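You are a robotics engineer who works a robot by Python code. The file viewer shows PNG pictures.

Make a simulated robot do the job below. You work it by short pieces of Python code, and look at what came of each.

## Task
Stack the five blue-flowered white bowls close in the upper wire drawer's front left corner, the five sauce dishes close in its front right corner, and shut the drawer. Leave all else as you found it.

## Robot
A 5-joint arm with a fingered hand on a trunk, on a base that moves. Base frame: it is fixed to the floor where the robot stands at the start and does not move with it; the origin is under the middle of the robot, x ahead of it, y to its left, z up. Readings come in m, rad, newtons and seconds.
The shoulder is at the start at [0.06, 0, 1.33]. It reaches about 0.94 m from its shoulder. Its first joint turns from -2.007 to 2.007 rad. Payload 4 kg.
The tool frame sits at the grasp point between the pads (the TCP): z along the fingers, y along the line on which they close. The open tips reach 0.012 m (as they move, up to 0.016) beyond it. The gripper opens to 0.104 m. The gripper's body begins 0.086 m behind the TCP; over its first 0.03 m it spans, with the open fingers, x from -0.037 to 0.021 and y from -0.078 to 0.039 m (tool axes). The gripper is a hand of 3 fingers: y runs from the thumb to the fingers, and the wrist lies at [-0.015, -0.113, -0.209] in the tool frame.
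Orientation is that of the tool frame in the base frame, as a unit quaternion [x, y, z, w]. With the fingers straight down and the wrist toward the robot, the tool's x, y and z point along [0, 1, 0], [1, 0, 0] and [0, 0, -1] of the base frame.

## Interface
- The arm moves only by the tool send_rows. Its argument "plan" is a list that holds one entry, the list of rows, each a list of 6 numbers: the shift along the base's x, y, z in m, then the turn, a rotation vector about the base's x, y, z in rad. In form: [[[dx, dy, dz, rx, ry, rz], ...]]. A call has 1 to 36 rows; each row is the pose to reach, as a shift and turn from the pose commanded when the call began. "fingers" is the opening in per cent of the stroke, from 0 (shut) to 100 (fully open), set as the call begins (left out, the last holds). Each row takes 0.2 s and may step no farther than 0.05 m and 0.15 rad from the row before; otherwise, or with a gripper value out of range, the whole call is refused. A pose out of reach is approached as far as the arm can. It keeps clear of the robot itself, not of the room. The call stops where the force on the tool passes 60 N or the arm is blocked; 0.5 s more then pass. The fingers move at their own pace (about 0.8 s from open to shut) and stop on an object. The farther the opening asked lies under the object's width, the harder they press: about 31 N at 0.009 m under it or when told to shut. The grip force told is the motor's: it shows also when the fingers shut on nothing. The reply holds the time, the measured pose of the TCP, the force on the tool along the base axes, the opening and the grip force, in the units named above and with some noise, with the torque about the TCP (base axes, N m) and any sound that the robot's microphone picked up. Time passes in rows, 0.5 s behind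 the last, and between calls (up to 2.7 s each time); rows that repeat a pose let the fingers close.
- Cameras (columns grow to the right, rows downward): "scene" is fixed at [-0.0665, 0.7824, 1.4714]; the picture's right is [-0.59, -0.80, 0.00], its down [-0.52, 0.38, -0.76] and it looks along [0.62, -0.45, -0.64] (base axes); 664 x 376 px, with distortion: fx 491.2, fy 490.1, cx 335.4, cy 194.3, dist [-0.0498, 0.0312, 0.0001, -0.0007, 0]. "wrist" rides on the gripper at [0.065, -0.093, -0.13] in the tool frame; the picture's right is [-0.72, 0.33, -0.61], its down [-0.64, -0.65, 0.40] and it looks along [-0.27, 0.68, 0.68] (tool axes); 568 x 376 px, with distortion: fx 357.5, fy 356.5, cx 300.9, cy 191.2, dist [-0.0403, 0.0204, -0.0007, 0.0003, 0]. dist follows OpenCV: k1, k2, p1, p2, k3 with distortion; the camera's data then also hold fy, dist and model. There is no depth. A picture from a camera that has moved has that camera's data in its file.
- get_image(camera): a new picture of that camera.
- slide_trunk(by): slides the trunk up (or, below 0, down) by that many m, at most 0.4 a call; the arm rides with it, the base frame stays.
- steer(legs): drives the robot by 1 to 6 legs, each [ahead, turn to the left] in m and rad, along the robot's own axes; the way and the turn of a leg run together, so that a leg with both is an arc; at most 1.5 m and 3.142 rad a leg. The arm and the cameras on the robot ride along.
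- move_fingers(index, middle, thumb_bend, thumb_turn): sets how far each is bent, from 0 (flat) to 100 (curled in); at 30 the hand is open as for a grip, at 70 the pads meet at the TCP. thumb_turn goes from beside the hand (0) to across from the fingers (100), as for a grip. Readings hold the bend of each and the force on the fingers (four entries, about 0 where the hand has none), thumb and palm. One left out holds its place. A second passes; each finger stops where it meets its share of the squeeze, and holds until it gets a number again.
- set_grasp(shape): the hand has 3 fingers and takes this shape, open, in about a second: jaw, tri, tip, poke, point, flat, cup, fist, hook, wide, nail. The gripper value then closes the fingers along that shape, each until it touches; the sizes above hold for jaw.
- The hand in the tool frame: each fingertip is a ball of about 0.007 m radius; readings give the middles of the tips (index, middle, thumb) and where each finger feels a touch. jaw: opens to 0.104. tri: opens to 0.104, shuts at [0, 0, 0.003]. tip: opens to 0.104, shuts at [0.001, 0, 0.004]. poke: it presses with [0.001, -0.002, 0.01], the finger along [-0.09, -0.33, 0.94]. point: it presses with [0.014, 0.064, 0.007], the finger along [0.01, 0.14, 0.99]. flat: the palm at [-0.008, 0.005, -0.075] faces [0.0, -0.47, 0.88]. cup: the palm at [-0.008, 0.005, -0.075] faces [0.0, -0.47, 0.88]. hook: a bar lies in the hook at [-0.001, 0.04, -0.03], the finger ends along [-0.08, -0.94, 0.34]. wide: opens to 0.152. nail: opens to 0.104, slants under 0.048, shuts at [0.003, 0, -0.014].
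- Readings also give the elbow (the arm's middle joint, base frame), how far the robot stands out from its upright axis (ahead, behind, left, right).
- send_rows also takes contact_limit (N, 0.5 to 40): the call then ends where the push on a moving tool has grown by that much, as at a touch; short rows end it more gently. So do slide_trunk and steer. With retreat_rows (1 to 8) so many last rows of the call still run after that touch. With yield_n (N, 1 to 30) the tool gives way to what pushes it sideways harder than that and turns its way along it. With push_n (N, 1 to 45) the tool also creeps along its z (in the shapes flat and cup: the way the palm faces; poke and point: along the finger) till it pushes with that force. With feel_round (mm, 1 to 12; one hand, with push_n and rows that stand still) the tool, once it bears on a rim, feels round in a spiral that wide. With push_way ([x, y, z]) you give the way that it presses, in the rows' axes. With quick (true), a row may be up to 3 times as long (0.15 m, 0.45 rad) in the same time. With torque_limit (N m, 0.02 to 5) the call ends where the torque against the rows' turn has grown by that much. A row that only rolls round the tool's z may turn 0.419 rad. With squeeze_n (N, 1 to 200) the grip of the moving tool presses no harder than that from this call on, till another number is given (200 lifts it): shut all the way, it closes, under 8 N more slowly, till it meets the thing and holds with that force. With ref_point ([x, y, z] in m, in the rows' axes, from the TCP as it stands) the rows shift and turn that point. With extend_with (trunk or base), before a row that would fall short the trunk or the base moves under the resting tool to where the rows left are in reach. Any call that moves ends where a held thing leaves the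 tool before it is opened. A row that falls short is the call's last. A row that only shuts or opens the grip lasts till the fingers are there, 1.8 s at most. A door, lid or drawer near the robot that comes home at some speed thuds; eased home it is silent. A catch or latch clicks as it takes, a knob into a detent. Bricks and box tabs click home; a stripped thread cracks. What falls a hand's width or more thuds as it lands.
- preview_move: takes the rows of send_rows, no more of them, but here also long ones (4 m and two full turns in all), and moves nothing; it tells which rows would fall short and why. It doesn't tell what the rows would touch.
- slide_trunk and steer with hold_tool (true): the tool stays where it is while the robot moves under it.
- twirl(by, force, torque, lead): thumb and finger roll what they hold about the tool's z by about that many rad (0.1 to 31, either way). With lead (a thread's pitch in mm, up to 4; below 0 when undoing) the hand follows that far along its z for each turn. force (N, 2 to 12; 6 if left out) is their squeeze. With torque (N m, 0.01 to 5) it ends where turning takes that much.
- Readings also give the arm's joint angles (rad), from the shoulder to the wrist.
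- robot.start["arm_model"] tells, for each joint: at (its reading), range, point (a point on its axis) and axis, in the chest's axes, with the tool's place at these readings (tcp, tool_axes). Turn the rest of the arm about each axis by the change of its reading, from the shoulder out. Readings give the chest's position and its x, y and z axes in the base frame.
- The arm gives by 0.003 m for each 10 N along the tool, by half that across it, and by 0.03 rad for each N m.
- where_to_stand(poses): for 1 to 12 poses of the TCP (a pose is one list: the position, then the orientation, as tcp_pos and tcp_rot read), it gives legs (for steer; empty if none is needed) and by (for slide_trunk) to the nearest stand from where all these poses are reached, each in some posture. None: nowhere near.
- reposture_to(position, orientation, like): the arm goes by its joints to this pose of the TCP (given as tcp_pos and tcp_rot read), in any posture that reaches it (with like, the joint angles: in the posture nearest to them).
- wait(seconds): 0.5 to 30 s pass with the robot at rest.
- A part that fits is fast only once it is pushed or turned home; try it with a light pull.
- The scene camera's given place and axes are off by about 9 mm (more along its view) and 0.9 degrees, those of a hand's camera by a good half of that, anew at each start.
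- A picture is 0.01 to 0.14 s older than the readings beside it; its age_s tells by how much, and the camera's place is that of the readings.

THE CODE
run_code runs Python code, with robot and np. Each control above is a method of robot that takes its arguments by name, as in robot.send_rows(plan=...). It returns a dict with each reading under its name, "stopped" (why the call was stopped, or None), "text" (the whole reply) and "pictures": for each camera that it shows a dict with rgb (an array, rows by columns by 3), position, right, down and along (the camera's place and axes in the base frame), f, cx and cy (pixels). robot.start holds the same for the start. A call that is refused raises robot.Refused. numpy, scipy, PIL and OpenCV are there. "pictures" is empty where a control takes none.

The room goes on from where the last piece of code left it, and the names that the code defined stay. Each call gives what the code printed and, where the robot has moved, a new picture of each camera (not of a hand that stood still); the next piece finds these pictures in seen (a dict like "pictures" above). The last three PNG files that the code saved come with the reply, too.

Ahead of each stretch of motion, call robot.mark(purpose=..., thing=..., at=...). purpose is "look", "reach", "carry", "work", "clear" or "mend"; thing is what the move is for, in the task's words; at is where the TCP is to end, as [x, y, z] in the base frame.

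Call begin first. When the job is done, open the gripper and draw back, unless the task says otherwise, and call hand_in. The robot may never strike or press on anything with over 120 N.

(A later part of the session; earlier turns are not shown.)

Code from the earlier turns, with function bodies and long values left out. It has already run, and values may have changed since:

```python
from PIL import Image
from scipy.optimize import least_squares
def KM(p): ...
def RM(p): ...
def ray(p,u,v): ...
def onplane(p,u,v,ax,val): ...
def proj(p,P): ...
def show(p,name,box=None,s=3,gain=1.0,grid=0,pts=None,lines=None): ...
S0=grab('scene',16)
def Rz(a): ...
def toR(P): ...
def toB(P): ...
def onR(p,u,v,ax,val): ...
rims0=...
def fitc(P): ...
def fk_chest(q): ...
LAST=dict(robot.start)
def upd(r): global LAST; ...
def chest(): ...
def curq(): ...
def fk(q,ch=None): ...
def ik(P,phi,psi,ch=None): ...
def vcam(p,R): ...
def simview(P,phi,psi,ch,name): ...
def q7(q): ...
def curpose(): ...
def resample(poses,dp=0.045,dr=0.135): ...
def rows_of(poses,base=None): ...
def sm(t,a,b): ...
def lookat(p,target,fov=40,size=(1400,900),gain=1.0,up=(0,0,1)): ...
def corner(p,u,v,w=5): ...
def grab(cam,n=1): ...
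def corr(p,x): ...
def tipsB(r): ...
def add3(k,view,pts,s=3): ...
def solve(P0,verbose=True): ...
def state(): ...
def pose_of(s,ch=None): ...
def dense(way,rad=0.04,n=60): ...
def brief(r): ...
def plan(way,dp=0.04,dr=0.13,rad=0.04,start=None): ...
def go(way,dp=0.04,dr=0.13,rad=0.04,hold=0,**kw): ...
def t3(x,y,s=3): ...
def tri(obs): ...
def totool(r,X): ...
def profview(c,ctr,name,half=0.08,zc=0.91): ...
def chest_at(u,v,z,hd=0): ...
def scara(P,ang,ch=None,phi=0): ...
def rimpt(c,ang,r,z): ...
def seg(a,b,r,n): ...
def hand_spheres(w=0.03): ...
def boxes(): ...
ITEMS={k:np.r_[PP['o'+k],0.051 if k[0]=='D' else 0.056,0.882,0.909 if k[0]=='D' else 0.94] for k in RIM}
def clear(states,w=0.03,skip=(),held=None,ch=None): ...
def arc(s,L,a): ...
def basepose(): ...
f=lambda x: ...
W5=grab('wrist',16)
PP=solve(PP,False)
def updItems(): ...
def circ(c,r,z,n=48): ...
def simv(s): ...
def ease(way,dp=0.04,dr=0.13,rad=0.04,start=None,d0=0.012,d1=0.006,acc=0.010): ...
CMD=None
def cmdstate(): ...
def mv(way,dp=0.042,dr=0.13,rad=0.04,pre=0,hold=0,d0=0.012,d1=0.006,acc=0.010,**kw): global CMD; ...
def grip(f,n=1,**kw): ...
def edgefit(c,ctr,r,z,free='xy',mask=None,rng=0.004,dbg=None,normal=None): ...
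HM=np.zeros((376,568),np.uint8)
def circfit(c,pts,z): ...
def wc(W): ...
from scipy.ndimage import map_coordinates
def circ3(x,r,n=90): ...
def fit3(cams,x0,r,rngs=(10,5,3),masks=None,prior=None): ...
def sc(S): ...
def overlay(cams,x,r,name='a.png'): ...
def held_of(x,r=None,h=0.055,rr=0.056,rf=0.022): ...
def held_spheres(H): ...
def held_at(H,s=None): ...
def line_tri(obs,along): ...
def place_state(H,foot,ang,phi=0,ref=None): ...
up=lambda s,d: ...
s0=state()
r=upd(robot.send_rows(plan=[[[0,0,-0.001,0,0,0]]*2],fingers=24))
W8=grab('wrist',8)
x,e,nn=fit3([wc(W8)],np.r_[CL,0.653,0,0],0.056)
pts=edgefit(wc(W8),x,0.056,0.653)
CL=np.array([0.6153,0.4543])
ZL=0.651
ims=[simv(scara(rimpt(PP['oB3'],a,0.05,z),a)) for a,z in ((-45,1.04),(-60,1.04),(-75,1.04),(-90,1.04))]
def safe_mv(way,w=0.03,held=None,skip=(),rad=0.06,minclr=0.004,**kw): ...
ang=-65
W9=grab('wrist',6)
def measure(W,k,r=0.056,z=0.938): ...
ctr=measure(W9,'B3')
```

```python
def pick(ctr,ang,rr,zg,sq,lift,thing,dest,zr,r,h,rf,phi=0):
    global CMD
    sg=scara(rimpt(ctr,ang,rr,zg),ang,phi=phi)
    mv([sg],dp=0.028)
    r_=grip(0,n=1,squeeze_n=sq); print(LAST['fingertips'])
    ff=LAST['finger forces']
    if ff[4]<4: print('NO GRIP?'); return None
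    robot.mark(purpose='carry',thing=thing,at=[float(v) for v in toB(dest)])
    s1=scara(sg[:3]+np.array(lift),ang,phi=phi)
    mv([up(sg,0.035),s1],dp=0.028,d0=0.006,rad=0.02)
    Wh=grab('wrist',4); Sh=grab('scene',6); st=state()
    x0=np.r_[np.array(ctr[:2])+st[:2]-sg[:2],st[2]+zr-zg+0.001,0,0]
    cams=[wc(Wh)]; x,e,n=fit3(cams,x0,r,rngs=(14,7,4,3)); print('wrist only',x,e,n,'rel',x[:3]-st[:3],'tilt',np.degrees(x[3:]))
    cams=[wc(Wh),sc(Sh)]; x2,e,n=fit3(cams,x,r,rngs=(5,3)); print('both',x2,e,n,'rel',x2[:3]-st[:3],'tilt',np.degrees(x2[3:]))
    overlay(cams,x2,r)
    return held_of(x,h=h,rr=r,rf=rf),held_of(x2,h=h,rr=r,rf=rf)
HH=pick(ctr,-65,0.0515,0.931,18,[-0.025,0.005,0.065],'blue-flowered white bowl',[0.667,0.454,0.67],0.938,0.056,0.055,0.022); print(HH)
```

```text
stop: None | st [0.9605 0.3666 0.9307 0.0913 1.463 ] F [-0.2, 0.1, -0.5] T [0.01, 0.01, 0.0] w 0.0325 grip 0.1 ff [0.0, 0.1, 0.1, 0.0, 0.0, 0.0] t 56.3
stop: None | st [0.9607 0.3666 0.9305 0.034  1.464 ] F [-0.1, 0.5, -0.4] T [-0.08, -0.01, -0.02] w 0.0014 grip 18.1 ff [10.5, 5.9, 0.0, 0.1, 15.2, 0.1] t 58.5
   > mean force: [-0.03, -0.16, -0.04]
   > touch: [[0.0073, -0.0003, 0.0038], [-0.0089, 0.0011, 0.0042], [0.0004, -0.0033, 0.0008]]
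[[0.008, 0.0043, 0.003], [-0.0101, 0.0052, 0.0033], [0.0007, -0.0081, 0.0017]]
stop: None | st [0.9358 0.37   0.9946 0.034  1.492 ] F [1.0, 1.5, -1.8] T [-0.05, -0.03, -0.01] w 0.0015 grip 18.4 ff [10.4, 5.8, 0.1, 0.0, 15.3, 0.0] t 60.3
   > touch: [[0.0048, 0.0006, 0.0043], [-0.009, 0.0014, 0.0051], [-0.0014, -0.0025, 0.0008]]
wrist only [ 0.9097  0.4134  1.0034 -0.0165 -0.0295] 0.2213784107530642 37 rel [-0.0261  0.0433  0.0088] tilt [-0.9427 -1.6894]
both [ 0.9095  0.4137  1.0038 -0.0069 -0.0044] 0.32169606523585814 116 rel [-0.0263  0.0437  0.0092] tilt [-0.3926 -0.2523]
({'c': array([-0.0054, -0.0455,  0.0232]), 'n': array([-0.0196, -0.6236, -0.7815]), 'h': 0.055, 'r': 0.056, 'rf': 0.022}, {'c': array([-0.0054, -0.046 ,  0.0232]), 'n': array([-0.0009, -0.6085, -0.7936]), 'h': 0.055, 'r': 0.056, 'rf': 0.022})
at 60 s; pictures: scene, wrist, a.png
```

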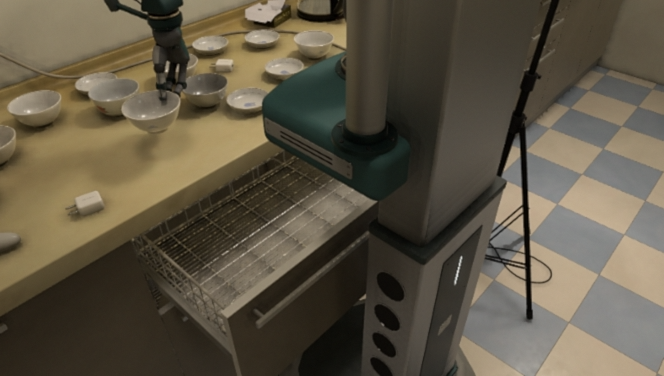

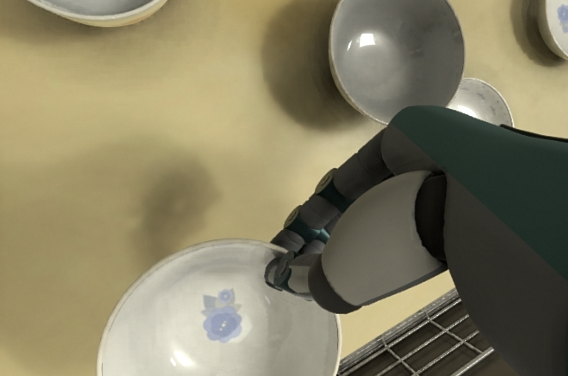

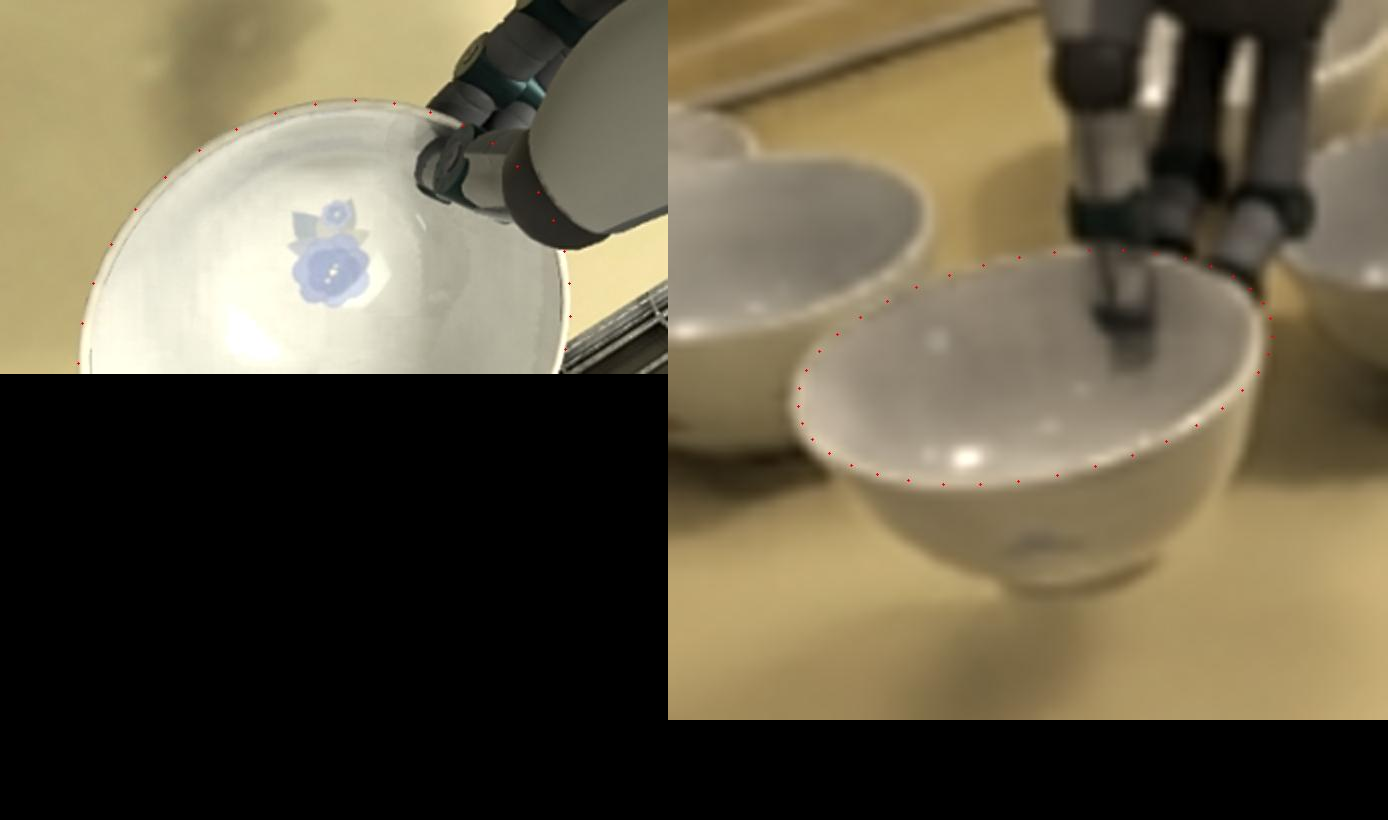

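```python
HB=HH[1]; ITEMS.pop('B3',None)
def over(H,C,ztcp,ang,phi=0,ref=0.02):
    P=np.array([C[0]+0.05,C[1],ztcp])
    for i in range(6):
        s=scara(P,ang,phi=phi); c,n=held_at(H,s); P[:2]+=np.array(C)-(c-ref*n)[:2]
    return scara(P,ang,phi=phi)
def remeasure(H):
    W=grab('wrist',5); c,n=held_at(H); x0=np.r_[c,-n[1],n[0]]
    x,e,nn=fit3([wc(W)],x0,H['r'],rngs=(8,4,3),prior=lambda x:(x[3:]-x0[3:])/0.08); print('held was',c,np.degrees(x0[3:]),'now',x[:3],np.degrees(x[3:]),e,nn)
    overlay([wc(W)],x,H['r'])
    return held_of(x,h=H['h'],rr=H['r'],rf=H['rf'])
s=over(HB,CL,ZL+0.062,0)
way=[scara([0.68,0.44,0.99],-3),up(s,0.07)+[0.004,-0.004,0,0,0],s]
safe_mv(way,w=0,held=held_spheres(HB))
HB=remeasure(HB)
```

```text
clr railL 0.0093 [0.6659 0.4597 0.7142 0.     1.019 ] (62,)
  clr stackL 0.0169 [0.6659 0.4597 0.7142 0.     1.019 ] (92,)
  clr panel 0.0177 [0.6659 0.4597 0.7142 0.     1.019 ] (44,)
  clr counter 0.036 [0.6728 0.4512 0.8428 0.     1.0119] (23,)
stop: None | st [0.6655 0.4602 0.7115 0.2058 1.025 ] F [0.2, 0.0, -1.0] T [0.02, -0.09, 0.0] w 0.0011 grip 17.8 ff [10.9, 5.5, 0.0, 0.1, 15.7, 0.0] t 64.3
   > touch: [[0.0043, 0.0013, 0.0037], [-0.0094, 0.0011, 0.004], [0.0001, -0.0027, 0.0013]]
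held was [0.6148 0.4548 0.7207] [ 0.1276 -0.3613] now [0.6134 0.4564 0.72  ] [-0.1739 -1.7448] 0.15442509166659 33
at 64 s; pictures: scene, wrist, a.png
```

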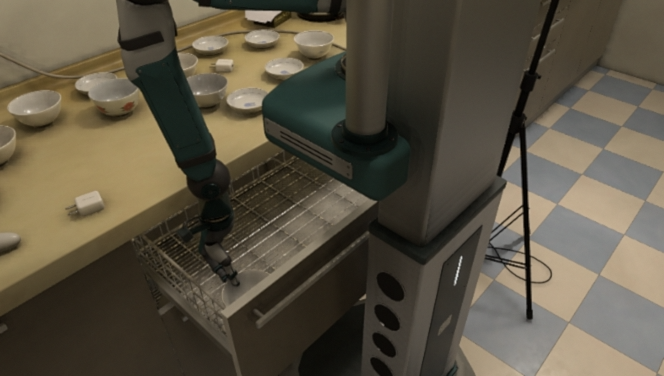

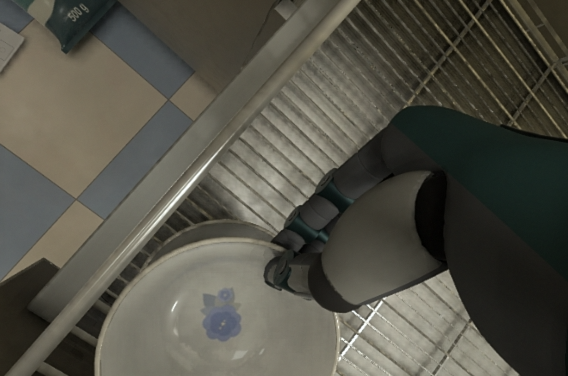

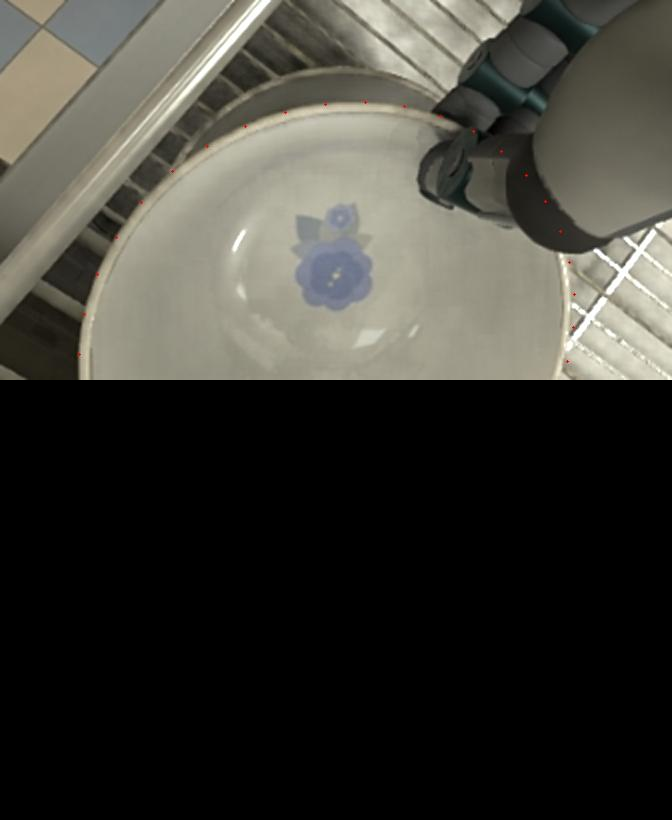

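```python
def release_and_look(s,thing,r,zguess,C,openf=24,rise=0.12,dv=-0.005):
    global CMD
    robot.mark(purpose='clear',thing=thing,at=[float(v) for v in toB(up(s,rise)[:3])])
    mv([up(s,0.002)],d0=0.001,d1=0.001,acc=0,dp=0.001,fingers=openf)
    Wr=grab('wrist',2)
    mv([up(s,0.04),up(s,rise)+[0.005,dv,0,0,0]],d0=0.008,fingers=30)
    W=grab('wrist',8)
    x,e,nn=fit3([wc(W)],np.r_[C,zguess,0,0],r,rngs=(8,4,3)); print('top rim',x[:3],'tilt',np.degrees(x[3:]),e,nn)
    show(W,'a.png',(60,150,380,376),s=4,gain=1.3,pts=proj(wc(W),toB(circ3(x,r)[0]))); Image.fromarray(Wr['rgb']).save('b.png')
    return x,W
s=over(HB,CL+[0,0.0005],ZL+0.018,0); print(s)
r=mv([s],dp=0.005,d0=0.005,d1=0.003,contact_limit=2.5)
s=cmdstate()
x,W10=release_and_look(s,'blue-flowered white bowl',0.056,ZL+0.012,CL)
```

```text
[0.6667 0.4588 0.669  0.     1.0149]
stop: None | st [0.6656 0.4596 0.6698 0.2058 1.018 ] F [1.2, -0.1, -1.4] T [0.05, -0.1, 0.01] w 0.0009 grip 17.8 ff [11.2, 6.0, 0.0, 0.0, 16.5, 0.0] t 66.6
   > touch: [[0.0044, 0.0009, 0.0039], [-0.0096, 0.0013, 0.0048], [-0.0006, -0.0023, 0.0008]]
stop: None | st [0.6682 0.4586 0.6703 0.2058 1.014 ] F [1.1, -0.5, 3.4] T [0.0, -0.02, 0.0] w 0.0262 grip 0.1 ff [0.0, 3.2, 0.0, 0.1, 0.1, 0.1] t 68.8
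   > touch: [-, [-0.0085, 0.0166, 0.0113], -]
stop: None | st [0.6727 0.4534 0.7888 0.3777 1.019 ] F [0.7, 0.8, -0.6] T [0.01, 0.0, -0.02] w 0.0318 grip 0.0 ff [0.0, 0.0, 0.1, 0.0, 0.0, 0.1] t 70.8
top rim [0.6156 0.4534 0.6634] tilt [ 0.5587 -2.1299] 0.1420230386870754 76
at 71 s; pictures: scene, wrist, a.png, b.png
```

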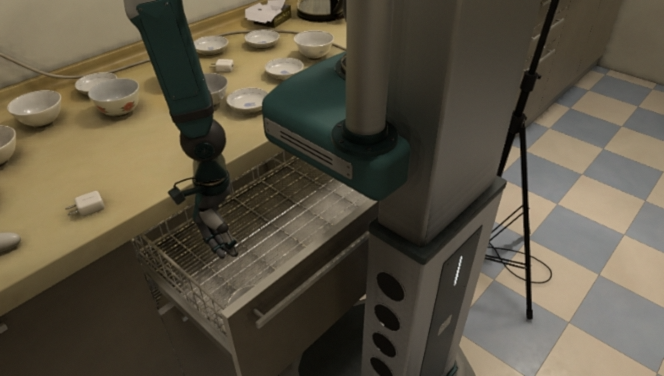

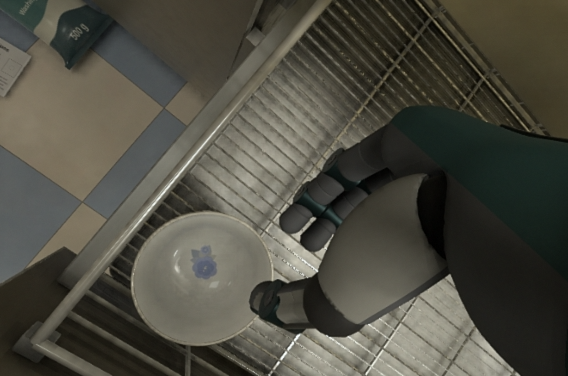

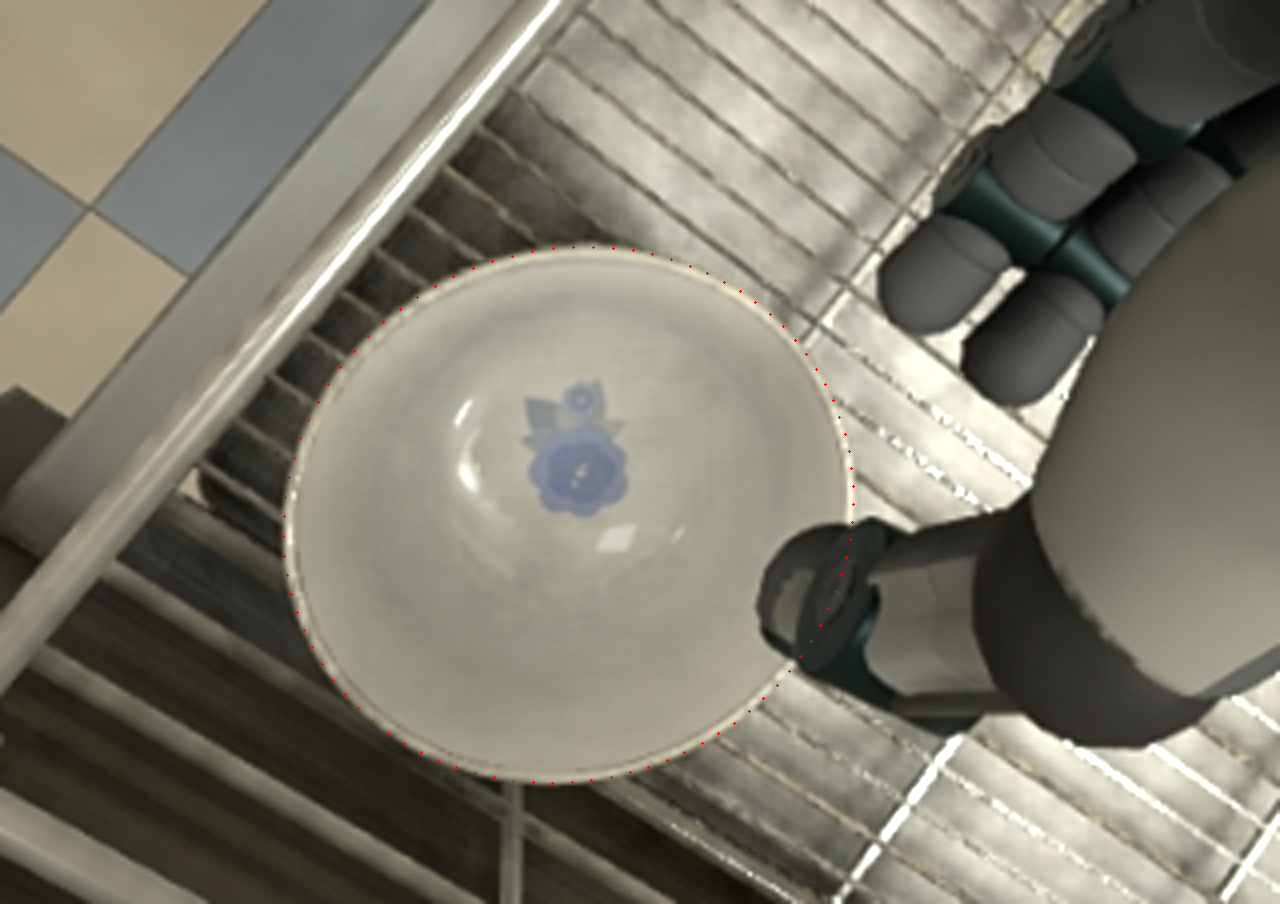

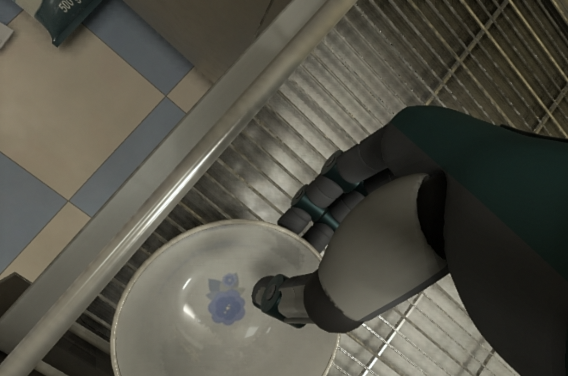

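```python
ZL=0.6634; CL=np.array([0.6156,0.4538]); ITEMS['stackL']=np.r_[CL,0.056,0.596,ZL]
PP['oB1']=np.array([1.2344,0.5319])
for a in (-135,-140,-145): s=scara(rimpt(PP['oB1'],a,0.0515,0.931),a); print(a,s,pose_of(s)[2:4]); clear([s],skip=('B1',))
ims=[simv(scara([1.08,0.42,1.06],-60)),simv(scara([1.12,0.44,1.06],-85)),simv(scara([1.16,0.47,1.06],-110)),simv(scara(rimpt(PP['oB1'],-143,0.0515,1.07),-143))]
Image.fromarray(np.vstack([np.hstack(ims[:2]),np.hstack(ims[2:])])).save('a.png')
```

```text
-135 [1.198  0.4955 0.931  0.     2.8014] (array([-0.4582,  1.3883,  0.5087,  1.2446,  2.8014]), True)
  clr RED 0.0034 [1.198  0.4955 0.931  0.     2.8014] (8,)
  clr counter 0.0249 [1.198  0.4955 0.931  0.     2.8014] (12,)
-140 [1.1949 0.4988 0.931  0.     2.8998] (array([-0.4693,  1.3796,  0.5259,  1.2361,  2.8998]), True)
  clr RED 0.0082 [1.1949 0.4988 0.931  0.     2.8998] (8,)
  clr counter 0.0249 [1.1949 0.4988 0.931  0.     2.8998] (12,)
-145 [1.1922 0.5024 0.931  0.     2.9982] (array([-0.4805,  1.3782,  0.5287,  1.2347,  2.9982]), True)
  clr RED 0.0145 [1.1922 0.5024 0.931  0.     2.9982] (8,)
  clr counter 0.0249 [1.1922 0.5024 0.931  0.     2.9982] (12,)
[1.08   0.42   1.06   0.     1.3951] True
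[1.12   0.44   1.06   0.     1.8517] True
[1.16   0.47   1.06   0.     2.3293] True
[1.1933 0.5009 1.07   0.     2.9588] True
at 71 s; pictures: a.png
```

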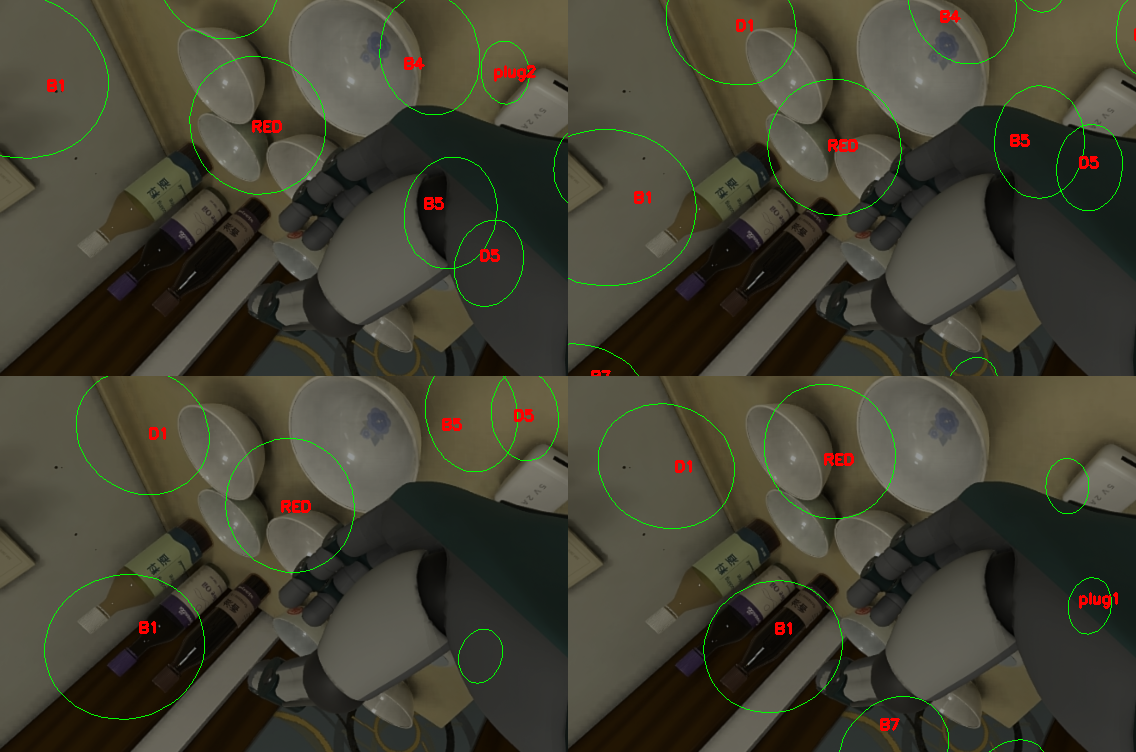

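```python
ang=-144
robot.mark(purpose='reach',thing='blue-flowered white bowl',at=[float(v) for v in toB(rimpt(PP['oB1'],ang,0.0515,0.931))])
safe_mv([scara([0.69,0.44,1.0],-5),scara([1.07,0.44,1.04],-68)],d1=0.02)
W11=grab('wrist',4)
safe_mv([scara(rimpt(PP['oB1'],ang,0.0515,1.02),ang)],d0=0.02)
W12=grab('wrist',6)
ctr=measure(W12,'B1'); d1=measure(W12,'D1',0.051,0.909); measure(W12,'RED',0.055,0.94); measure(W11,'B4')
show(W11,'a.png',None,s=2,gain=1.2)
show(W12,'b.png',None,s=3,gain=1.2,pts=np.vstack([proj(wc(W12),circ(ctr,0.056,0.938)),proj(wc(W12),circ(d1,0.051,0.909))]))
```

```text
clr counter 0.0326 [0.6762 0.4505 0.8403 0.     1.0115] (23,)
stop: None | st [1.0732 0.4416 1.0407 0.3204 1.581 ] F [0.1, -0.4, -0.4] T [0.01, -0.03, 0.0] w 0.0318 grip 0.0 ff [0.0, 0.0, 0.1, 0.0, 0.1, 0.0] t 74.8
stop: None | st [ 1.1919  0.5012  1.0198 -0.1379  2.981 ] F [-0.1, 0.5, 0.7] T [0.0, -0.01, 0.01] w 0.0318 grip 0.0 ff [0.0, 0.1, 0.0, 0.1, 0.0, 0.0] t 78.1
B1 (array([1.2309, 0.5328, 0.056 ]), np.float64(2.4145508423327466e-05), 77) was [1.2344 0.5319]
D1 (array([1.2804, 0.3681, 0.0512]), np.float64(3.9198020173859816e-05), 60) was [1.2835 0.3702]
RED (array([1.138 , 0.386 , 0.0572]), np.float64(8.849790361632748e-05), 9) was [1.1521 0.3837]
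B4 (array([1.1667, 0.202 , 0.0558]), np.float64(1.915199673264978e-05), 45) was [1.168  0.2052]
at 78 s; pictures: scene, wrist, a.png, b.png
```

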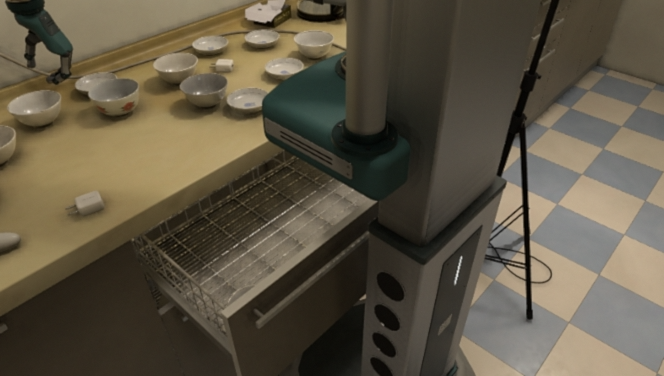

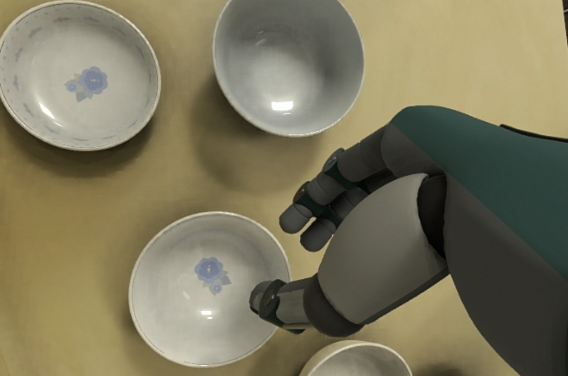

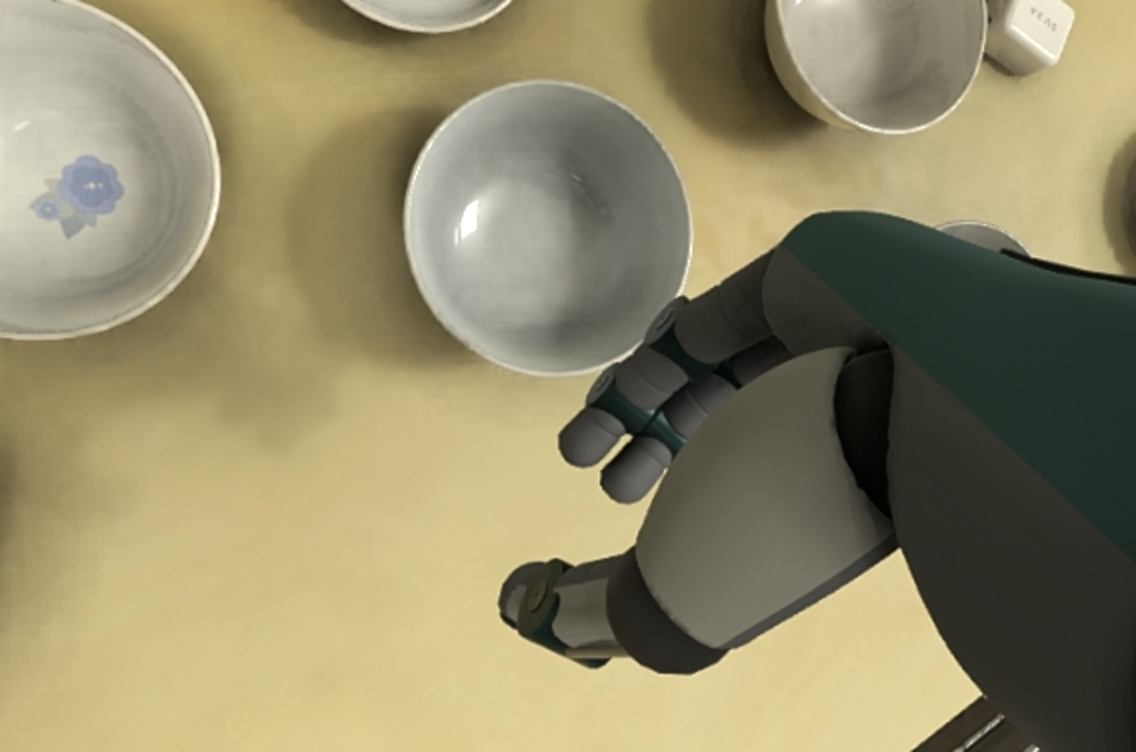

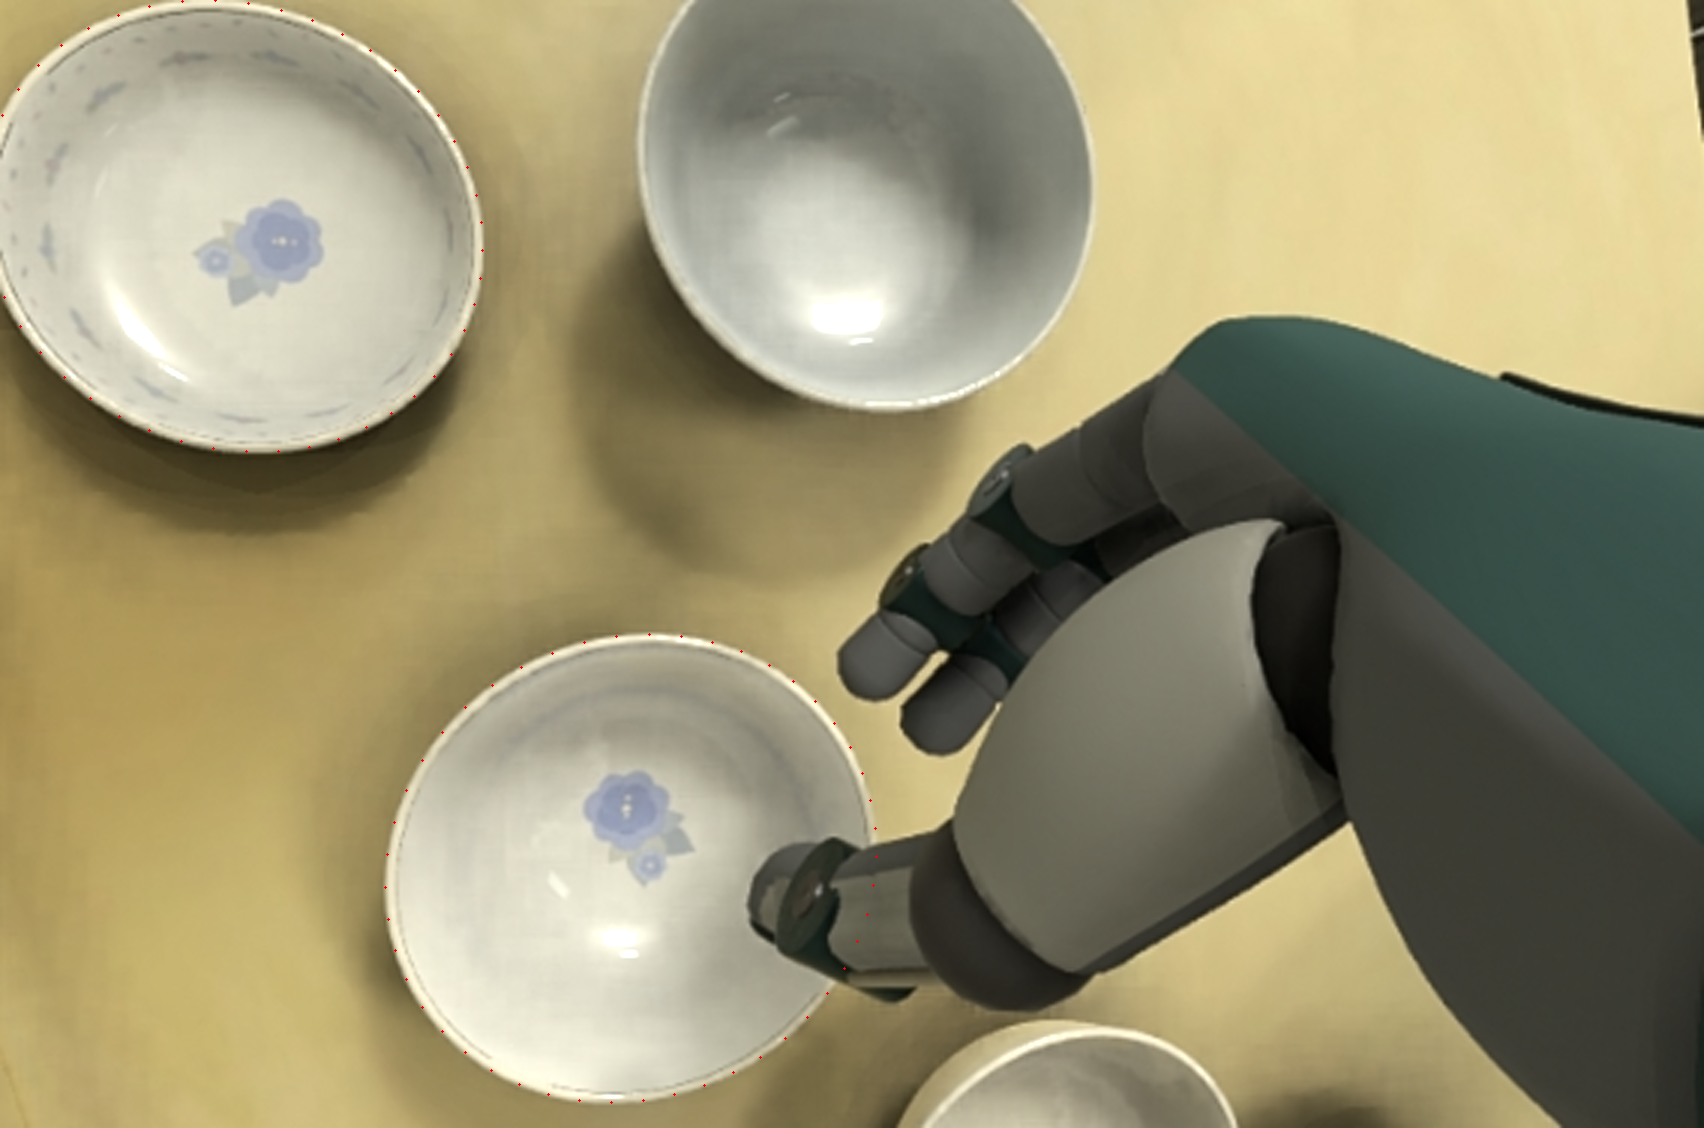

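```python
def tri_circle(obs,x0):
    def res(x): return np.concatenate([np.hypot(*(np.array([onR(c,u,v,2,x[2])[:2] for u,v in pts])-x[:2]).T)-x[3] for c,pts in obs])
    s=least_squares(res,x0); return s.x,np.abs(s.fun).max()
xr=tri_circle([(wc(W11),[t3(*p,2) for p in [(545,79),(404,225),(555,376),(693,235),(445,118),(650,125),(450,335)]]),(wc(W12),[t3(*p) for p in [(638,160),(885,412),(1095,185),(700,310),(1040,338)]]),(sc(S0),rims0['RED'])],[1.14,0.385,0.945,0.055]); print(xr)
ITEMS['RED']=np.r_[xr[0][:2],xr[0][3]+0.001,0.882,xr[0][2]+0.002]
PP['oD1']=d1; ITEMS['D1'][:2]=d1; ITEMS['B4'][:2]=[1.1667,0.202]; ITEMS['B5'][:2]=[1.0138,0.2257]
s=scara(rimpt(ctr,-144,0.0515,0.931),-144); print(s); clear([s],skip=('B1',))
Image.fromarray(lookat(wc(W5),toB([0.9,1.0,0.92]),30,(1000,700),1.2)).save('a.png')
Image.fromarray(lookat(sc(S0),toB([1.1,-0.45,0.9]),30,(1400,700),1.3)).save('b.png')
```

```text
(array([1.1406, 0.3868, 0.9447, 0.055 ]), np.float64(0.002388635678443836))
[1.1892 0.5026 0.931  0.     2.9826]
  clr RED 0.0099 [1.1892 0.5026 0.931  0.     2.9826] (9,)
  clr counter 0.0249 [1.1892 0.5026 0.931  0.     2.9826] (12,)
at 78 s; pictures: a.png, b.png
```

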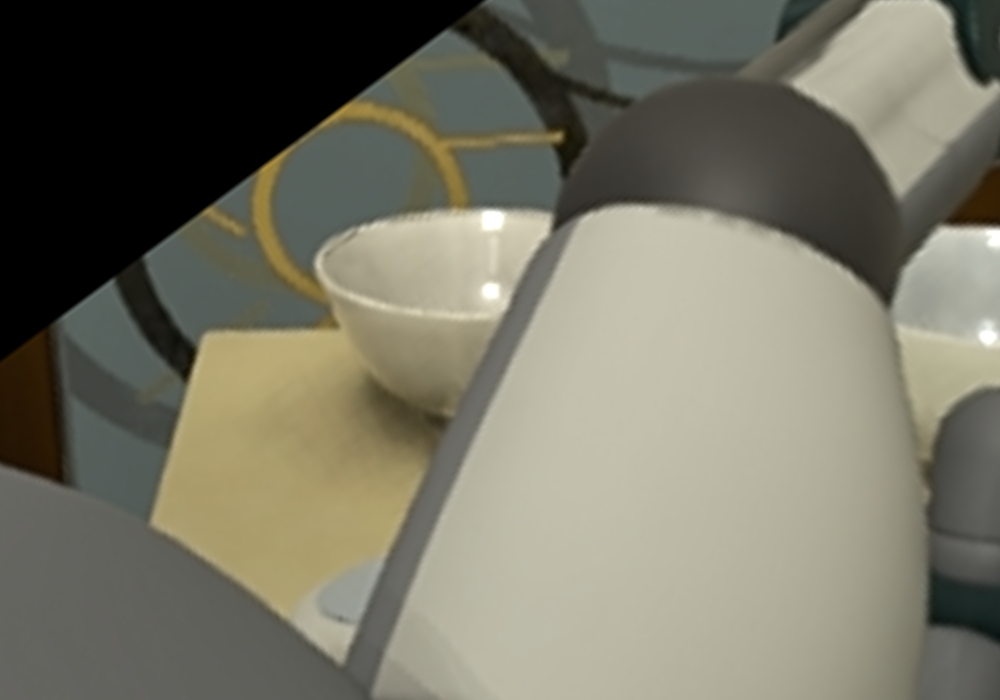

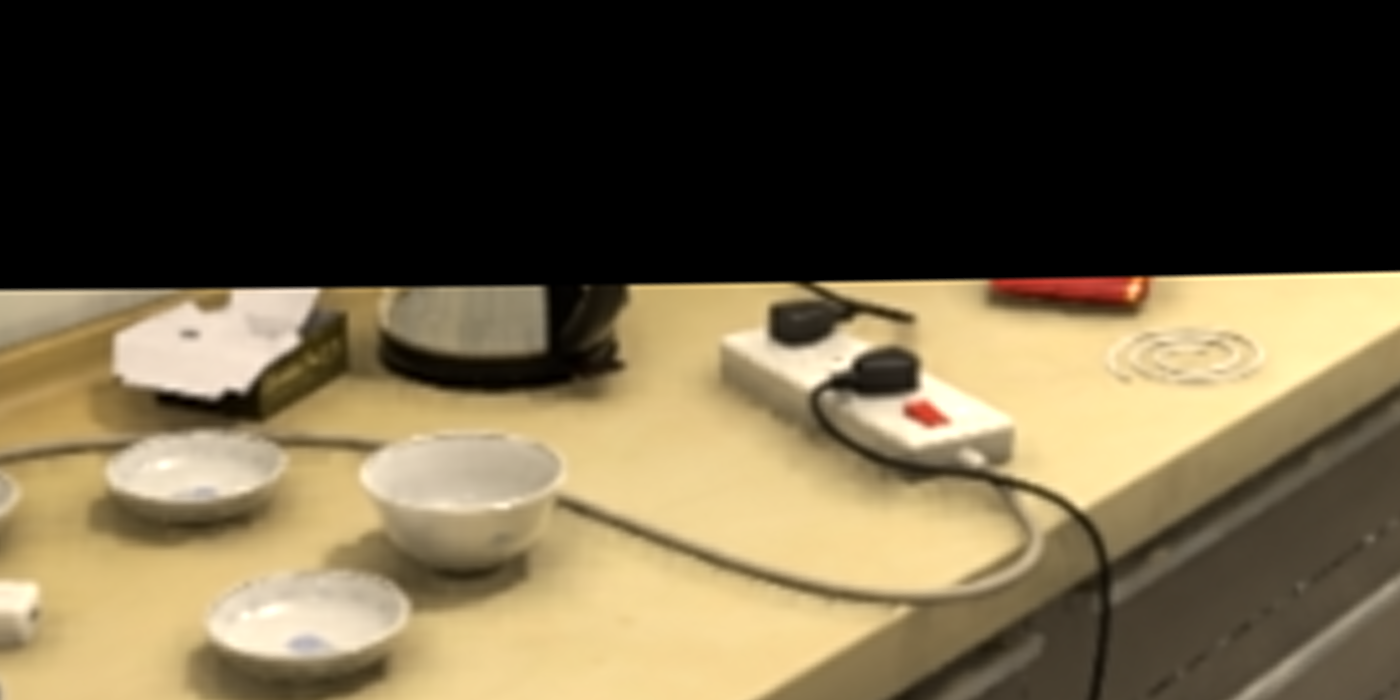

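```python
HH=pick(ctr,-144,0.0515,0.931,19,[-0.035,0.005,0.075],'blue-flowered white bowl',[0.667,0.454,0.685],0.938,0.056,0.055,0.022); print(HH)
```

```text
stop: None | st [ 1.1893  0.505   0.9313 -0.1379  2.985 ] F [0.1, 0.6, -1.3] T [-0.02, -0.01, -0.02] w 0.0318 grip 0.1 ff [0.0, 0.0, 0.0, 0.0, 0.0, 0.0] t 79.5
stop: None | st [ 1.1903  0.505   0.9311 -0.0806  2.985 ] F [-0.5, -0.2, 0.6] T [-0.02, 0.07, 0.0] w 0.0 grip 19.2 ff [8.1, 3.9, 0.1, 0.1, 11.9, 0.1] t 81.2
   > mean force: [-0.25, -0.33, -0.06]
   > touch: [[0.0056, -0.0004, 0.0053], [-0.0104, -0.0014, 0.0043], [-0.0003, -0.0035, 0.0014]]
[[0.0061, 0.004, 0.0043], [-0.0106, 0.0027, 0.0045], [0.0004, -0.0081, 0.0019]]
Traceback (most recent call last):
  File "code40", line 2, in <module>
    HH=pick(ctr,-144,0.0515,0.931,19,[-0.035,0.005,0.075],'blue-flowered white bowl',[0.667,0.454,0.685],0.938,0.056,0.055,0.022); print(HH)
  File "code34", line 11, in pick
    mv([up(sg,0.035),s1],dp=0.028,d0=0.006,rad=0.02)
    ~~^^^^^^^^^^^^^^^^^^^^^^^^^^^^^^^^^^^^^^^^^^^^^^
  File "code26", line 21, in mv
    ps=[base]*pre+ease(way,dp,dr,rad,s0,d0,d1,acc); ps=ps+[ps[-1]]*hold
                  ~~~~^^^^^^^^^^^^^^^^^^^^^^^^^^^^
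  File "code26", line 7, in ease
    if not ok: raise Exception(f'unreachable {s} {q}')
               ^^^^^^^^^^^^^^^^^^^^^^^^^^^^^^^^^^^^^^^
Exception: unreachable [1.1671 0.5057 0.9912 0.     3.002 ] [-0.5014  1.1398  0.8227  1.1791  3.002 ]
at 81 s; pictures: scene, wrist
```

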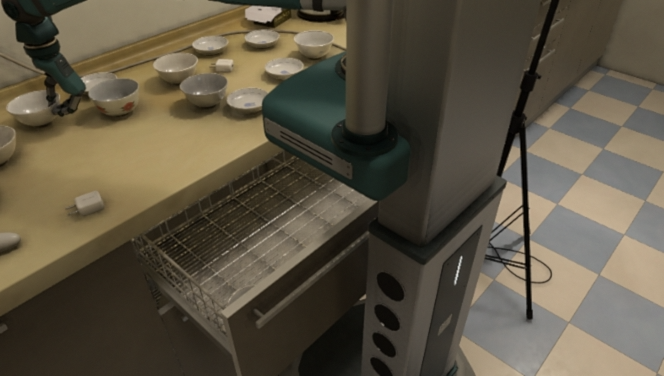

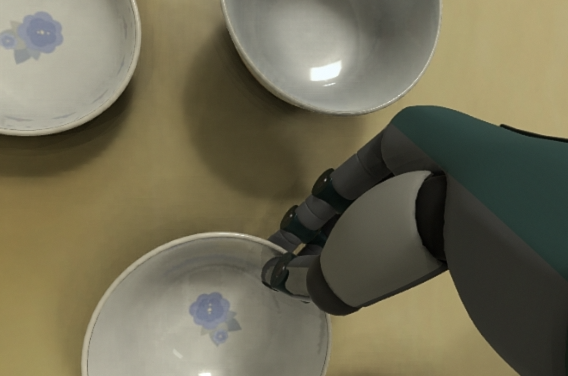

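```python
def lift_meas(sg,ctr,lift,zr,r,h,rf,dpsi=0):
    s1=sg+np.r_[lift,0,dpsi]
    mv([up(sg,0.04),s1],dp=0.028,d0=0.006,rad=0.02)
    Wh=grab('wrist',4); Sh=grab('scene',6); st=state()
    p0,R0=pose_of(sg)[:2]; ct=(toB(np.r_[ctr[:2],zr])-p0)@R0; p1,R1=curpose()
    x0=np.r_[toR(p1+R1@ct),0,0]
    cams=[wc(Wh)]; x,e,n=fit3(cams,x0,r,rngs=(14,7,4,3)); print('wrist only',x,e,n,'rel',x[:3]-st[:3],'tilt',np.degrees(x[3:]))
    cams=[wc(Wh),sc(Sh)]; x2,e,n=fit3(cams,x,r,rngs=(5,3)); print('both',x2,e,n,'rel',x2[:3]-st[:3],'tilt',np.degrees(x2[3:]))
    overlay(cams,x2,r)
    return held_of(x,h=h,rr=r,rf=rf),held_of(x2,h=h,rr=r,rf=rf)
def pick(ctr,ang,rr,zg,sq,lift,thing,dest,zr,r,h,rf,phi=0,dpsi=0):
    sg=scara(rimpt(ctr,ang,rr,zg),ang,phi=phi)
    mv([sg],dp=0.028)
    grip(0,n=1,squeeze_n=sq); print(LAST['fingertips'])
    if LAST['finger forces'][4]<3: print('NO GRIP?'); return None
    robot.mark(purpose='carry',thing=thing,at=[float(v) for v in toB(dest)])
    return lift_meas(sg,ctr,lift,zr,r,h,rf,dpsi)
HH=lift_meas(cmdstate(),ctr,[-0.035,0.0,0.078],0.938,0.056,0.055,0.022,dpsi=-0.05); print(HH)
```

```text
stop: None | st [ 1.1539  0.5024  1.0073 -0.0806  2.937 ] F [-0.7, 0.2, -1.5] T [-0.08, 0.07, 0.0] w 0.0 grip 18.7 ff [12.0, 6.7, 0.0, 0.1, 17.0, 0.0] t 82.9
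   > touch: [[0.0043, -0.0004, 0.0055], [-0.0114, -0.0025, 0.0064], [0.0001, -0.0042, 0.0003]]
wrist only [1.1956 0.537  1.013  0.0339 0.0488] 0.12640437365631038 37 rel [0.0417 0.0346 0.0057] tilt [1.9404 2.7972]
both [1.1954 0.5367 1.0154 0.0531 0.0519] 0.26280826069958263 88 rel [0.0415 0.0344 0.0081] tilt [3.0452 2.9729]
({'c': array([ 0.0001, -0.0467,  0.028 ]), 'n': array([ 0.0564, -0.6135, -0.7877]), 'h': 0.055, 'r': 0.056, 'rf': 0.022}, {'c': array([ 0.0002, -0.0479,  0.0259]), 'n': array([ 0.0731, -0.6049, -0.7929]), 'h': 0.055, 'r': 0.056, 'rf': 0.022})
at 83 s; pictures: scene, wrist, a.png
```

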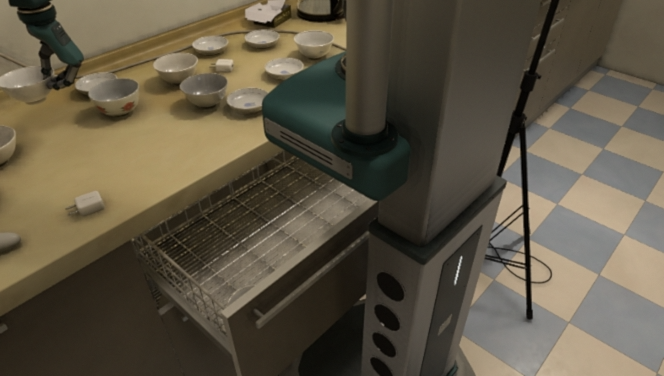

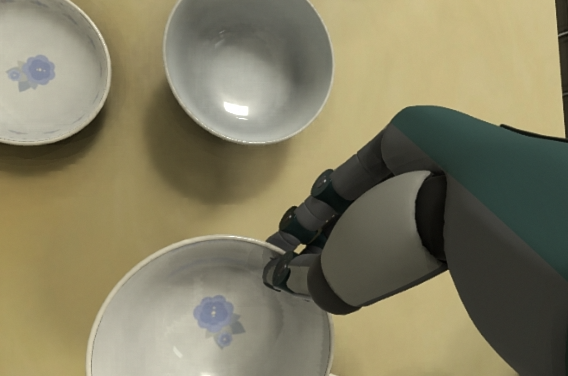

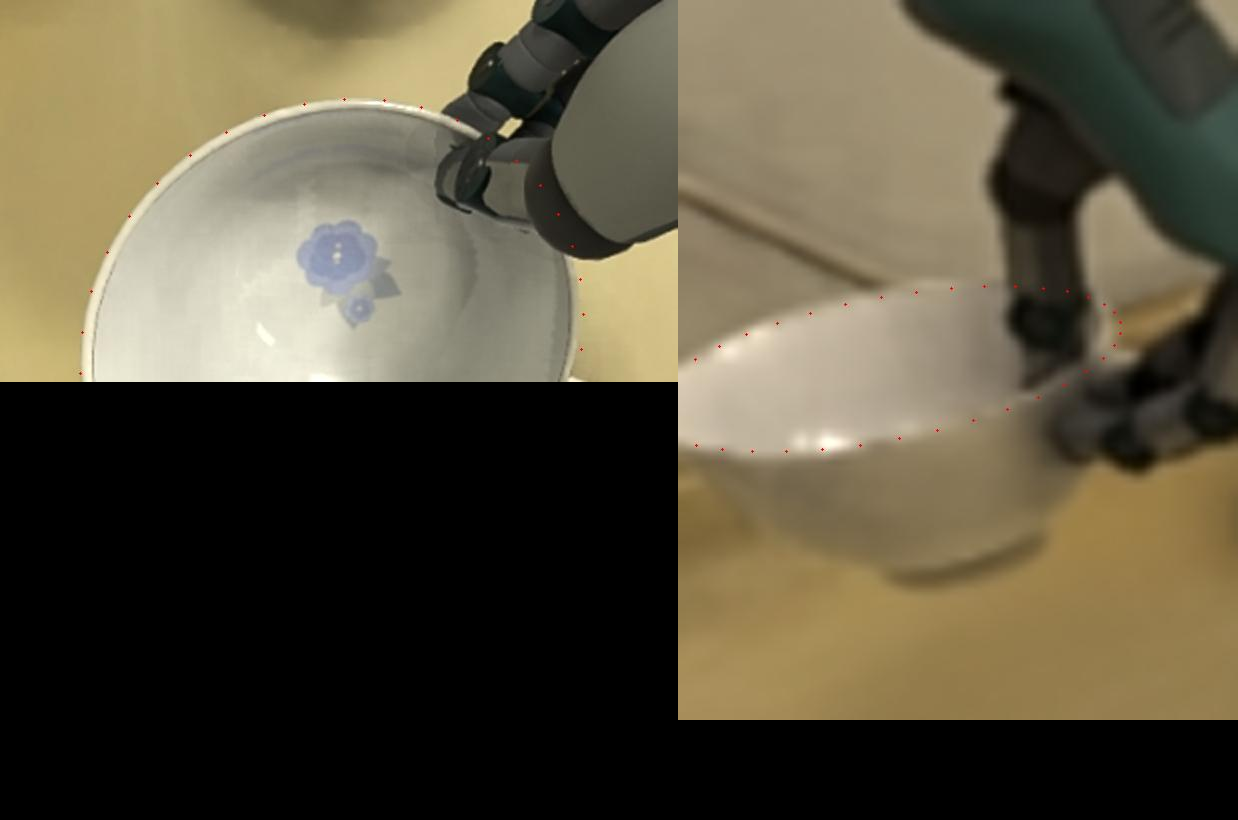

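```python
def ridge_pts(c,x,r,rg):
    X,E,a=circ3(x,r,150); U=proj(c,toB(X)); T=np.roll(U,-1,0)-np.roll(U,1,0); N=np.c_[T[:,1],-T[:,0]]; N/=np.linalg.norm(N,axis=1)[:,None]
    if np.mean(((U-U.mean(0))*N).sum(1))<0: N=-N
    g=c['f32'][...,2]; H,W=g.shape; t=np.arange(-rg,rg+.01,0.2); out=[]
    for i in range(len(U)):
        if U[i].min()<rg+3 or U[i,0]>W-rg-4 or U[i,1]>H-rg-4 or HM[int(U[i,1]),int(U[i,0])]: continue
        tt=np.array([-N[i,1],N[i,0]])
        f=lambda o: np.mean([map_coordinates(g,((U[i]+(t+o)[:,None]*N[i]+k*tt)[:,::-1]).T,order=1) for k in (-1,0,1)],0)
        v=f(0); d=np.minimum(f(-1.6),f(1.6))-v; j=np.argmax(d)
        if 0<j<len(t)-1 and d[j]>2: out.append((i,U[i]+t[j]*N[i],N[i]))
    return out
for W,o,rr,z in ((W12,ctr,0.0535,0.938),(W12,d1,0.0488,0.909),(W9,[0.9387,0.4118],0.0535,0.938)):
    pts=[p for i,p,n in ridge_pts(wc(W),np.r_[o,z,0,0],rr,2.5)]; print(circfit(wc(W),np.array(pts),z),o)
```

```text
(array([1.2311, 0.533 , 0.0535]), np.float64(8.486008340103865e-05), 122) [1.2309 0.5328]
(array([1.2804, 0.3681, 0.0486]), np.float64(5.92094083922412e-05), 81) [1.2804 0.3681]
(array([0.9388, 0.4121, 0.0536]), np.float64(5.446971011123514e-05), 98) [0.9387, 0.4118]
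at 83 s; pictures: none, as the robot has not moved
```

```python
HB=HH[0]; ITEMS.pop('B1',None)
s=over(HB,CL,ZL+0.062,0)
way=[scara([0.68,0.44,1.0],-3),up(s,0.07)+[0.004,-0.004,0,0,0],s]
safe_mv(way,w=0,held=held_spheres(HB))
Wq=grab('wrist',6)
```

```text
clr railL 0.0088 [0.6695 0.4548 0.7266 0.     1.0016] (62,)
  clr stackL 0.0124 [0.6695 0.4548 0.7266 0.     1.0016] (111,)
  clr panel 0.0179 [0.6695 0.4548 0.7266 0.     1.0016] (44,)
  clr counter 0.0338 [0.6747 0.4488 0.8357 0.     1.0004] (23,)
stop: None | st [0.6699 0.4548 0.7243 0.3777 1.004 ] F [-1.5, -0.1, -1.0] T [0.04, -0.08, -0.04] w 0.0 grip 19.3 ff [13.2, 6.0, 0.0, 0.0, 17.8, 0.0] t 89.2
   > touch: [[0.0026, -0.0003, 0.0037], [-0.008, -0.0028, 0.0061], [-0.0006, -0.0041, 0.0011]]
at 89 s; pictures: scene, wrist
```

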